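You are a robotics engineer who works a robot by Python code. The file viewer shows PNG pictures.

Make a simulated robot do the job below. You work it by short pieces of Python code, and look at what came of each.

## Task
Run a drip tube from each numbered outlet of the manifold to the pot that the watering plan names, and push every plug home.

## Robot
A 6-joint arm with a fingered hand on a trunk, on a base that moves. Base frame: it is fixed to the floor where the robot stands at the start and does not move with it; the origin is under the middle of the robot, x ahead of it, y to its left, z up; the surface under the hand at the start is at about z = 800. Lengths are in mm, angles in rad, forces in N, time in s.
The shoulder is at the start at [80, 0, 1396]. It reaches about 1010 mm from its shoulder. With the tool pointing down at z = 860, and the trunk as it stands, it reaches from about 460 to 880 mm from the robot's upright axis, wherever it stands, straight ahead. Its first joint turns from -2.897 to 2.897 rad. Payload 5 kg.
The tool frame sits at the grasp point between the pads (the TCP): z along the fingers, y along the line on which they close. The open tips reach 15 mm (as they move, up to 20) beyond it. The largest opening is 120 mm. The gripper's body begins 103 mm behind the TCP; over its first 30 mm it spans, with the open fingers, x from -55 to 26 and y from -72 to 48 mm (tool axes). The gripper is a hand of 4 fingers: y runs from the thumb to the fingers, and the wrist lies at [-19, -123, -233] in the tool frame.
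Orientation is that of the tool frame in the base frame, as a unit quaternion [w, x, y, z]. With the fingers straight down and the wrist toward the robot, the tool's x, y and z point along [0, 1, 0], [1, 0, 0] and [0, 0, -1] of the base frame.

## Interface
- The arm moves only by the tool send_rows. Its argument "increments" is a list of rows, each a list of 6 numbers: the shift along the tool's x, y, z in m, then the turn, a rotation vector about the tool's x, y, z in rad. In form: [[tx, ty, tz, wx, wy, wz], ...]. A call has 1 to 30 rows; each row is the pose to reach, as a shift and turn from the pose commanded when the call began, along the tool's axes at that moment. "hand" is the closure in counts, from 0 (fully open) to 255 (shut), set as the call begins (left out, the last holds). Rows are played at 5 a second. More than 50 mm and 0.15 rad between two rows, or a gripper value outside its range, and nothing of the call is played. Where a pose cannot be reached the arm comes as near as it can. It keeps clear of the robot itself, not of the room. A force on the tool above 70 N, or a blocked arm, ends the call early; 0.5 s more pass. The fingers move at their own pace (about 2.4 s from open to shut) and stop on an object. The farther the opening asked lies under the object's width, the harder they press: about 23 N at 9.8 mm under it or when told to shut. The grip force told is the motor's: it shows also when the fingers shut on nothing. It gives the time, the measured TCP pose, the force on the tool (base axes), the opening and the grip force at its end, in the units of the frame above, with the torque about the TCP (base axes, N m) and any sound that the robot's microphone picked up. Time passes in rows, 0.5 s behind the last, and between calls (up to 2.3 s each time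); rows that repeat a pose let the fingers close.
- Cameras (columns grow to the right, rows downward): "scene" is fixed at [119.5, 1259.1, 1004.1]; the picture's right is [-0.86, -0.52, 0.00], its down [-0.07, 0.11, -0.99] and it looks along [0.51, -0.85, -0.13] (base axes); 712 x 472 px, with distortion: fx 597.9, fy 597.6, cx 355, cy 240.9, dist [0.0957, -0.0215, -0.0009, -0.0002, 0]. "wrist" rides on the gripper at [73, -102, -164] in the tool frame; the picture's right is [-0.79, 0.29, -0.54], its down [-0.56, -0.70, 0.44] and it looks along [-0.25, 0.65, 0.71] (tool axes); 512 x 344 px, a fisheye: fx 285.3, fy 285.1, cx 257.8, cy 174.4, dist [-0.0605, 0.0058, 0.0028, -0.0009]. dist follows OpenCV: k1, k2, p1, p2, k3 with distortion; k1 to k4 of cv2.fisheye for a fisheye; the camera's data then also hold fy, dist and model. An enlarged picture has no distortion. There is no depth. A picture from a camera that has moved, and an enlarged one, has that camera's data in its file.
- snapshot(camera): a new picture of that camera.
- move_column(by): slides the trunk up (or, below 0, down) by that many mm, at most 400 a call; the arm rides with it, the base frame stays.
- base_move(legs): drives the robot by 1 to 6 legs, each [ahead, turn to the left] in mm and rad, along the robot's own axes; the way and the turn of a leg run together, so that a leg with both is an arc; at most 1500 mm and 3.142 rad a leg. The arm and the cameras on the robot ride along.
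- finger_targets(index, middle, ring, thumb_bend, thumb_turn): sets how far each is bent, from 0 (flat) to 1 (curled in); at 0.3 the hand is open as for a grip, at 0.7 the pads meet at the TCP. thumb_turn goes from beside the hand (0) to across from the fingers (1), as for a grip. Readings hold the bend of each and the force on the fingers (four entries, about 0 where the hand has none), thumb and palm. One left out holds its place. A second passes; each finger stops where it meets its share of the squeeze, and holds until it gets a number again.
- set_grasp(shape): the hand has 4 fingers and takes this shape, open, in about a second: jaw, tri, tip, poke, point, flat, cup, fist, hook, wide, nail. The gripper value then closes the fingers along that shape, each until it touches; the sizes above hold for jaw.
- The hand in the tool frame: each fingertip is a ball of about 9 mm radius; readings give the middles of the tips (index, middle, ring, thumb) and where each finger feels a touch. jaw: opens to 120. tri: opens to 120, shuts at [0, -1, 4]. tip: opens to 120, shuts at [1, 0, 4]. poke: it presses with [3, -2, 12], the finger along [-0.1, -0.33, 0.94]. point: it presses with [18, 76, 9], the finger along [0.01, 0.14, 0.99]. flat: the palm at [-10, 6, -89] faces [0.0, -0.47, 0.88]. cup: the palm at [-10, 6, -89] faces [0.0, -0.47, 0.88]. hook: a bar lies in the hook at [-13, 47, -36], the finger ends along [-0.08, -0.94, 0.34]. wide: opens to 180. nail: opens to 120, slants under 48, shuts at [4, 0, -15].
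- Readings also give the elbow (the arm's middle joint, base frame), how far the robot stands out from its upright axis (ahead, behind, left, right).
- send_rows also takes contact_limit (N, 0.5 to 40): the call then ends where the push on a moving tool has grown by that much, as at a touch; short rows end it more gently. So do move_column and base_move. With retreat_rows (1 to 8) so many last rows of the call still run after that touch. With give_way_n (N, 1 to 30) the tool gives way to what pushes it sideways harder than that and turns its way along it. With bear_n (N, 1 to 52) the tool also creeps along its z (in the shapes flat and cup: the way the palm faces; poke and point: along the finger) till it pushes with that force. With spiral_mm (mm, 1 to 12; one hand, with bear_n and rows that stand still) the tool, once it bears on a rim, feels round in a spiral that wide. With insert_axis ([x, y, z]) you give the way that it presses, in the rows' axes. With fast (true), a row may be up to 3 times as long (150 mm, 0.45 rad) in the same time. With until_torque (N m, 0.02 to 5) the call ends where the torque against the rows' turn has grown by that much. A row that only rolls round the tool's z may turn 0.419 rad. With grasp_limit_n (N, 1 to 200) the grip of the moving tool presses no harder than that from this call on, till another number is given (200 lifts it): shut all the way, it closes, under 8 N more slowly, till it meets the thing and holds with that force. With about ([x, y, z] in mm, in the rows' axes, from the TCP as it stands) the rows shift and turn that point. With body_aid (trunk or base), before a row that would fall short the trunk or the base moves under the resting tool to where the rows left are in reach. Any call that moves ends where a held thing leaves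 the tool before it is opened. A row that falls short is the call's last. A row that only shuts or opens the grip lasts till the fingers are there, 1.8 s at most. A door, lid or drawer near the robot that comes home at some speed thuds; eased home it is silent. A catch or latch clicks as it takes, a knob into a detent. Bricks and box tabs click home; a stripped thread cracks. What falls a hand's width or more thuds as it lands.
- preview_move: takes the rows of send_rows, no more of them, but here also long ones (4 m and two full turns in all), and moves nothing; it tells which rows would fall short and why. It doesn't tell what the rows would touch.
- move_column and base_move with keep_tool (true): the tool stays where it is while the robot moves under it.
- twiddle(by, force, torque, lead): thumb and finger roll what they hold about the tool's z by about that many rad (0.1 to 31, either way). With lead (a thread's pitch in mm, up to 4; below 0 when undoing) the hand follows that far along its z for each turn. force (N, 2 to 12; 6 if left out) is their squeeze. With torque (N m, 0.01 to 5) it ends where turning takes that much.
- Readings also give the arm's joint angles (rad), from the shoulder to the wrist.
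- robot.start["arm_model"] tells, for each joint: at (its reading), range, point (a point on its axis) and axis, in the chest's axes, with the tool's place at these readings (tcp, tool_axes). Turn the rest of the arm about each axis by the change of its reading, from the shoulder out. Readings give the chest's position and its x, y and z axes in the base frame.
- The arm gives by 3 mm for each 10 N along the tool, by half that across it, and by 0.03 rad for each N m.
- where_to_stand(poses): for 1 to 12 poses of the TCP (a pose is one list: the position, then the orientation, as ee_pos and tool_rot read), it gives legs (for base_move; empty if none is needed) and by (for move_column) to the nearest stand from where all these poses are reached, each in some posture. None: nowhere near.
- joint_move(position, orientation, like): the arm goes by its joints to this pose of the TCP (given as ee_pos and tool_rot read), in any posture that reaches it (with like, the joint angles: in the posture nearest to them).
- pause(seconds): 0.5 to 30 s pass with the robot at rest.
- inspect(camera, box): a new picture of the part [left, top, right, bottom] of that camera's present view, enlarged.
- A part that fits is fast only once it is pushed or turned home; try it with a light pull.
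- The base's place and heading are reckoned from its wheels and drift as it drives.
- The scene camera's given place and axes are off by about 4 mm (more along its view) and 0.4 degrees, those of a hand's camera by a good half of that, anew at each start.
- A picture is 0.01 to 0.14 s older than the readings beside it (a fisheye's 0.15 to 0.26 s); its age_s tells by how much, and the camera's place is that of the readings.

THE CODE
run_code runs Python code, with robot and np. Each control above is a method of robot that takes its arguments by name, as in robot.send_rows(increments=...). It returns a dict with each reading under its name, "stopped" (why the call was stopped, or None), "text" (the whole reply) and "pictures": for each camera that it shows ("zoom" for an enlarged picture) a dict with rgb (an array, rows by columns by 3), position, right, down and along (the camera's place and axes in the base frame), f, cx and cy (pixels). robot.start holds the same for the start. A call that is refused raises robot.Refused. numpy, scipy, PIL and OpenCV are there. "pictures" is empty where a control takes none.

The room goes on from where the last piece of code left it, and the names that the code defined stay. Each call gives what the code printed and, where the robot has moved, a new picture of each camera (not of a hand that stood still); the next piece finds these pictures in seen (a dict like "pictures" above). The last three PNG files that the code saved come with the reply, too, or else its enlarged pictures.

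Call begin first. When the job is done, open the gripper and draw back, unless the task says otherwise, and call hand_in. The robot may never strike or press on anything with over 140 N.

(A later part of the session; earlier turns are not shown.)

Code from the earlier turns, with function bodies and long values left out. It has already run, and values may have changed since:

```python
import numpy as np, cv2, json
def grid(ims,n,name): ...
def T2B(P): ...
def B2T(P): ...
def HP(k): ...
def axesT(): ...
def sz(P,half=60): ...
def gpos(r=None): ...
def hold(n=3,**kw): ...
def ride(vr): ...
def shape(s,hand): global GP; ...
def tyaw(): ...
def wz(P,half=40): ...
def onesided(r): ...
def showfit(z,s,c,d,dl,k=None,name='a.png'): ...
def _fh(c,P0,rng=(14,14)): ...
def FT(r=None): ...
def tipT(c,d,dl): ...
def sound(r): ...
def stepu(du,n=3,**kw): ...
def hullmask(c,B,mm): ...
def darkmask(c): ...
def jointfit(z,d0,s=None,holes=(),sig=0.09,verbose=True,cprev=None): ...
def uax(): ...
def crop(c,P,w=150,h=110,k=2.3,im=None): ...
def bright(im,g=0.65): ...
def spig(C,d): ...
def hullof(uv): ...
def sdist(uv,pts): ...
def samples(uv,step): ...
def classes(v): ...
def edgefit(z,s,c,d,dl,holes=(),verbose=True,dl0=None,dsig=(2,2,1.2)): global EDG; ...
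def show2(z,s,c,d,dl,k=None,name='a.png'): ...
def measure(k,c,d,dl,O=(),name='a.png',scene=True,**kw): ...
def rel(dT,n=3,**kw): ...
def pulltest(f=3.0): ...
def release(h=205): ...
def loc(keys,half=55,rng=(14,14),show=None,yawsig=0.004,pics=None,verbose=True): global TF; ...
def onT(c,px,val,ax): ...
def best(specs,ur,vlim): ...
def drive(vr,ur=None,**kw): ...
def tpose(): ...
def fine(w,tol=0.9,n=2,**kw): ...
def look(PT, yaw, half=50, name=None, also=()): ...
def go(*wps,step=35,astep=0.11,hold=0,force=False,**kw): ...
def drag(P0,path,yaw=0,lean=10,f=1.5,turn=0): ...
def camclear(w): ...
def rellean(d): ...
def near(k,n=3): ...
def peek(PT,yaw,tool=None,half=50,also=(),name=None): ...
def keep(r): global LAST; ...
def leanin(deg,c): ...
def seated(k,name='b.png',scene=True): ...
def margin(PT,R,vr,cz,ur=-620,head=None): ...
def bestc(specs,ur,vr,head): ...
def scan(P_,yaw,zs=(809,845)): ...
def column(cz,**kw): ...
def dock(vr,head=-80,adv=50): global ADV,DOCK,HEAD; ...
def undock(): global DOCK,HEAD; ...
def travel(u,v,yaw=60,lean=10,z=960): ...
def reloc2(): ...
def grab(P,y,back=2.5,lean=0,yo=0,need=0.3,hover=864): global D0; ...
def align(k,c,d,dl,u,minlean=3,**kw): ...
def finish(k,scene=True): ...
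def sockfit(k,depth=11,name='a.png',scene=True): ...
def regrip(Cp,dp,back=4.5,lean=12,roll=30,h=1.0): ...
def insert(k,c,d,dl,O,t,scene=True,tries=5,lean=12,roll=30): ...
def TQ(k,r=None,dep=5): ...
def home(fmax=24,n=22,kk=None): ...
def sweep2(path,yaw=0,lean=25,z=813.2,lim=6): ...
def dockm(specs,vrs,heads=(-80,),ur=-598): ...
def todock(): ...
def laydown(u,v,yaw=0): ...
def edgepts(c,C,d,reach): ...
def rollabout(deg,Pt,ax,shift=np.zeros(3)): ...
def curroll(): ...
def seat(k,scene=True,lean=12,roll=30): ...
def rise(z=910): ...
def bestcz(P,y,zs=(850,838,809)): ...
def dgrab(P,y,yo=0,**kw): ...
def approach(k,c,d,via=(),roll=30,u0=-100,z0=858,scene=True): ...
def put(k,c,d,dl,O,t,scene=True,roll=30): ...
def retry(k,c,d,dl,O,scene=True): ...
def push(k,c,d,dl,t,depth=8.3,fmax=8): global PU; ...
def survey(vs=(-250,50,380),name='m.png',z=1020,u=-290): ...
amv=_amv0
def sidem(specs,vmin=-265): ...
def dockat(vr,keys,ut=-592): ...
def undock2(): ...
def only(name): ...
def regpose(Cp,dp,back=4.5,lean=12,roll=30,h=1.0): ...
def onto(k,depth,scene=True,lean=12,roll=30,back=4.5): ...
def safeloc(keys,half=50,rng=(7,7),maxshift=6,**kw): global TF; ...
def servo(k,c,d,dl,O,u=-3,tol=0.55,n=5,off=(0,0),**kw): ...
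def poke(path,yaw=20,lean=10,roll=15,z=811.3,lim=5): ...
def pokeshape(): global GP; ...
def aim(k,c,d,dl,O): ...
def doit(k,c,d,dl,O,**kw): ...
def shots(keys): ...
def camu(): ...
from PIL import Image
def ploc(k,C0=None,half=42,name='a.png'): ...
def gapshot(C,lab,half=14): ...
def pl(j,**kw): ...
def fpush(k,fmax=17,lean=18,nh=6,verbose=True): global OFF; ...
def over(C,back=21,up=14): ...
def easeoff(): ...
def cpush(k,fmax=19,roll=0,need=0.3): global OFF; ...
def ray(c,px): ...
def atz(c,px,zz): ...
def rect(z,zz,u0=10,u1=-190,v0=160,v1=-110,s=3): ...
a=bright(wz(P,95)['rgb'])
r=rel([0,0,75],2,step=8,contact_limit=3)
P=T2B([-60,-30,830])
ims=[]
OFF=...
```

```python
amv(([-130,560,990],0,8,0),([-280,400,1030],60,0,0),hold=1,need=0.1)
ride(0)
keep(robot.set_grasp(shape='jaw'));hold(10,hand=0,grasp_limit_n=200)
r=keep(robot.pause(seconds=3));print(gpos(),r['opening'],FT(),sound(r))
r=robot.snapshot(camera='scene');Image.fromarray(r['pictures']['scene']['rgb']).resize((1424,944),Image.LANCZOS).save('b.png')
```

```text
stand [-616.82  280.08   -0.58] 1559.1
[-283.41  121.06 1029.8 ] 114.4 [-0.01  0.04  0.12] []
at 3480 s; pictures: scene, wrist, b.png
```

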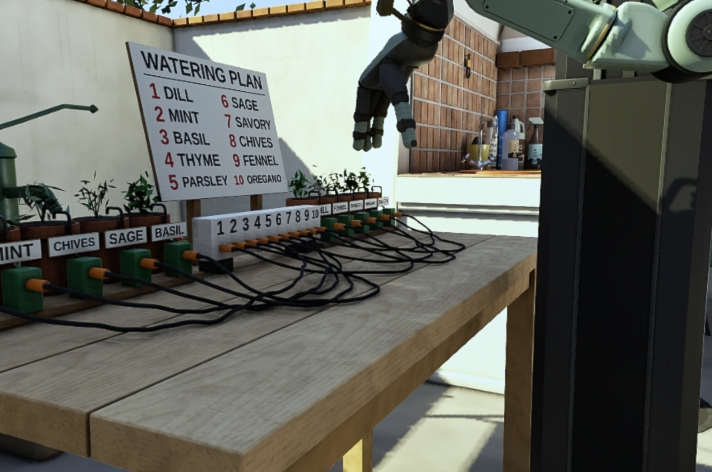

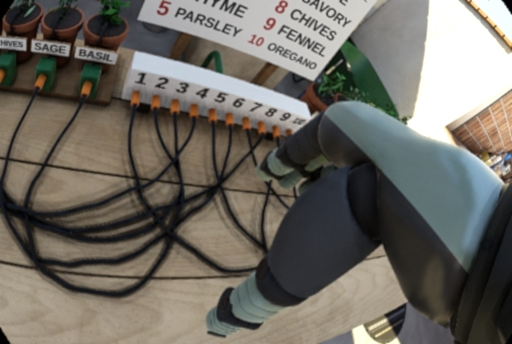

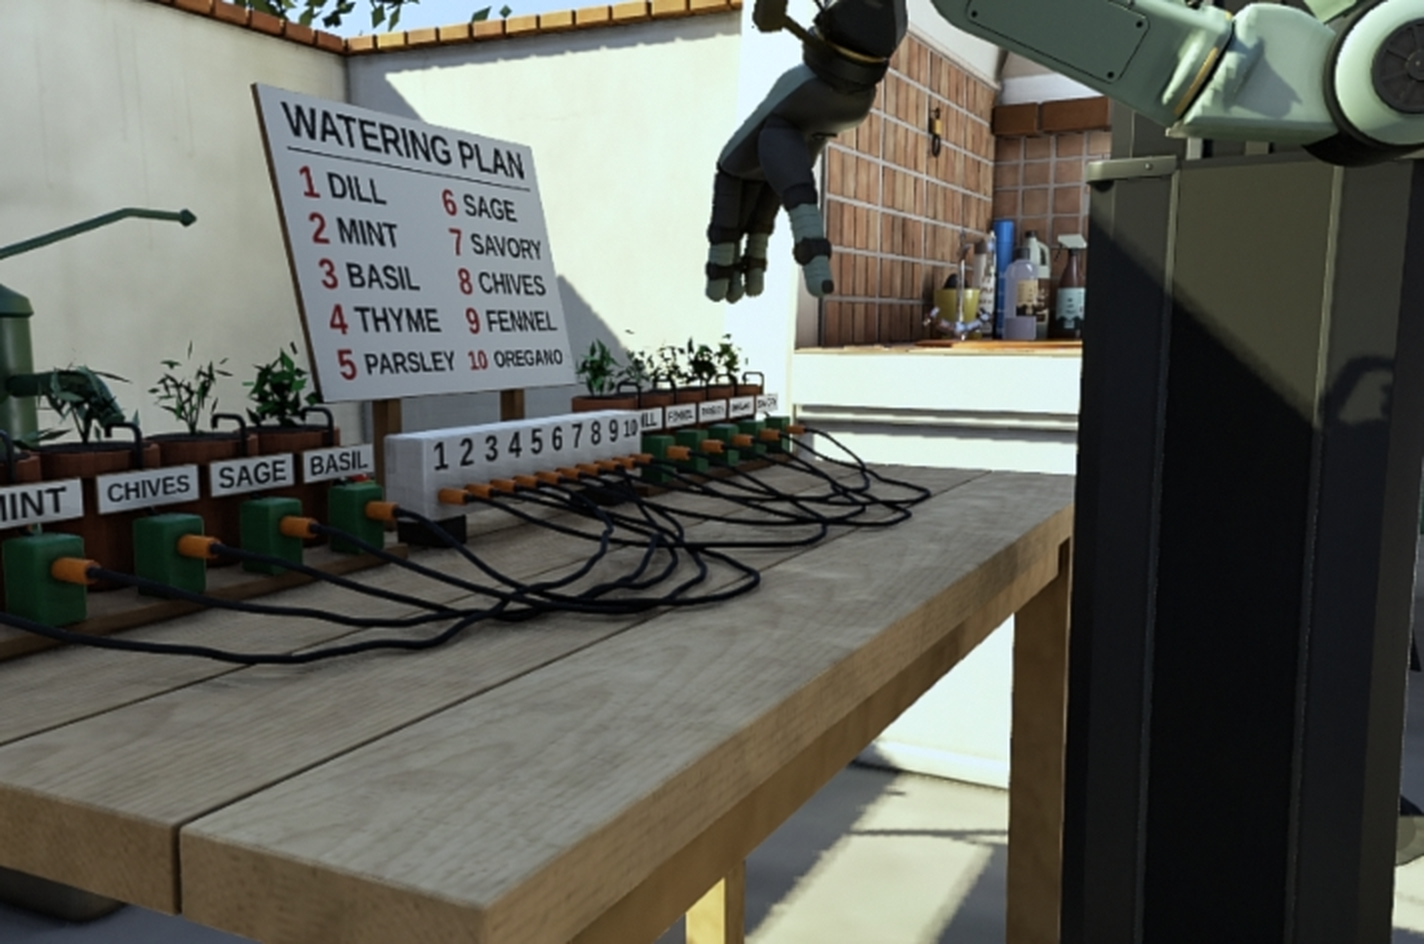

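Request:
hand_in()

```text
Handed in.
```

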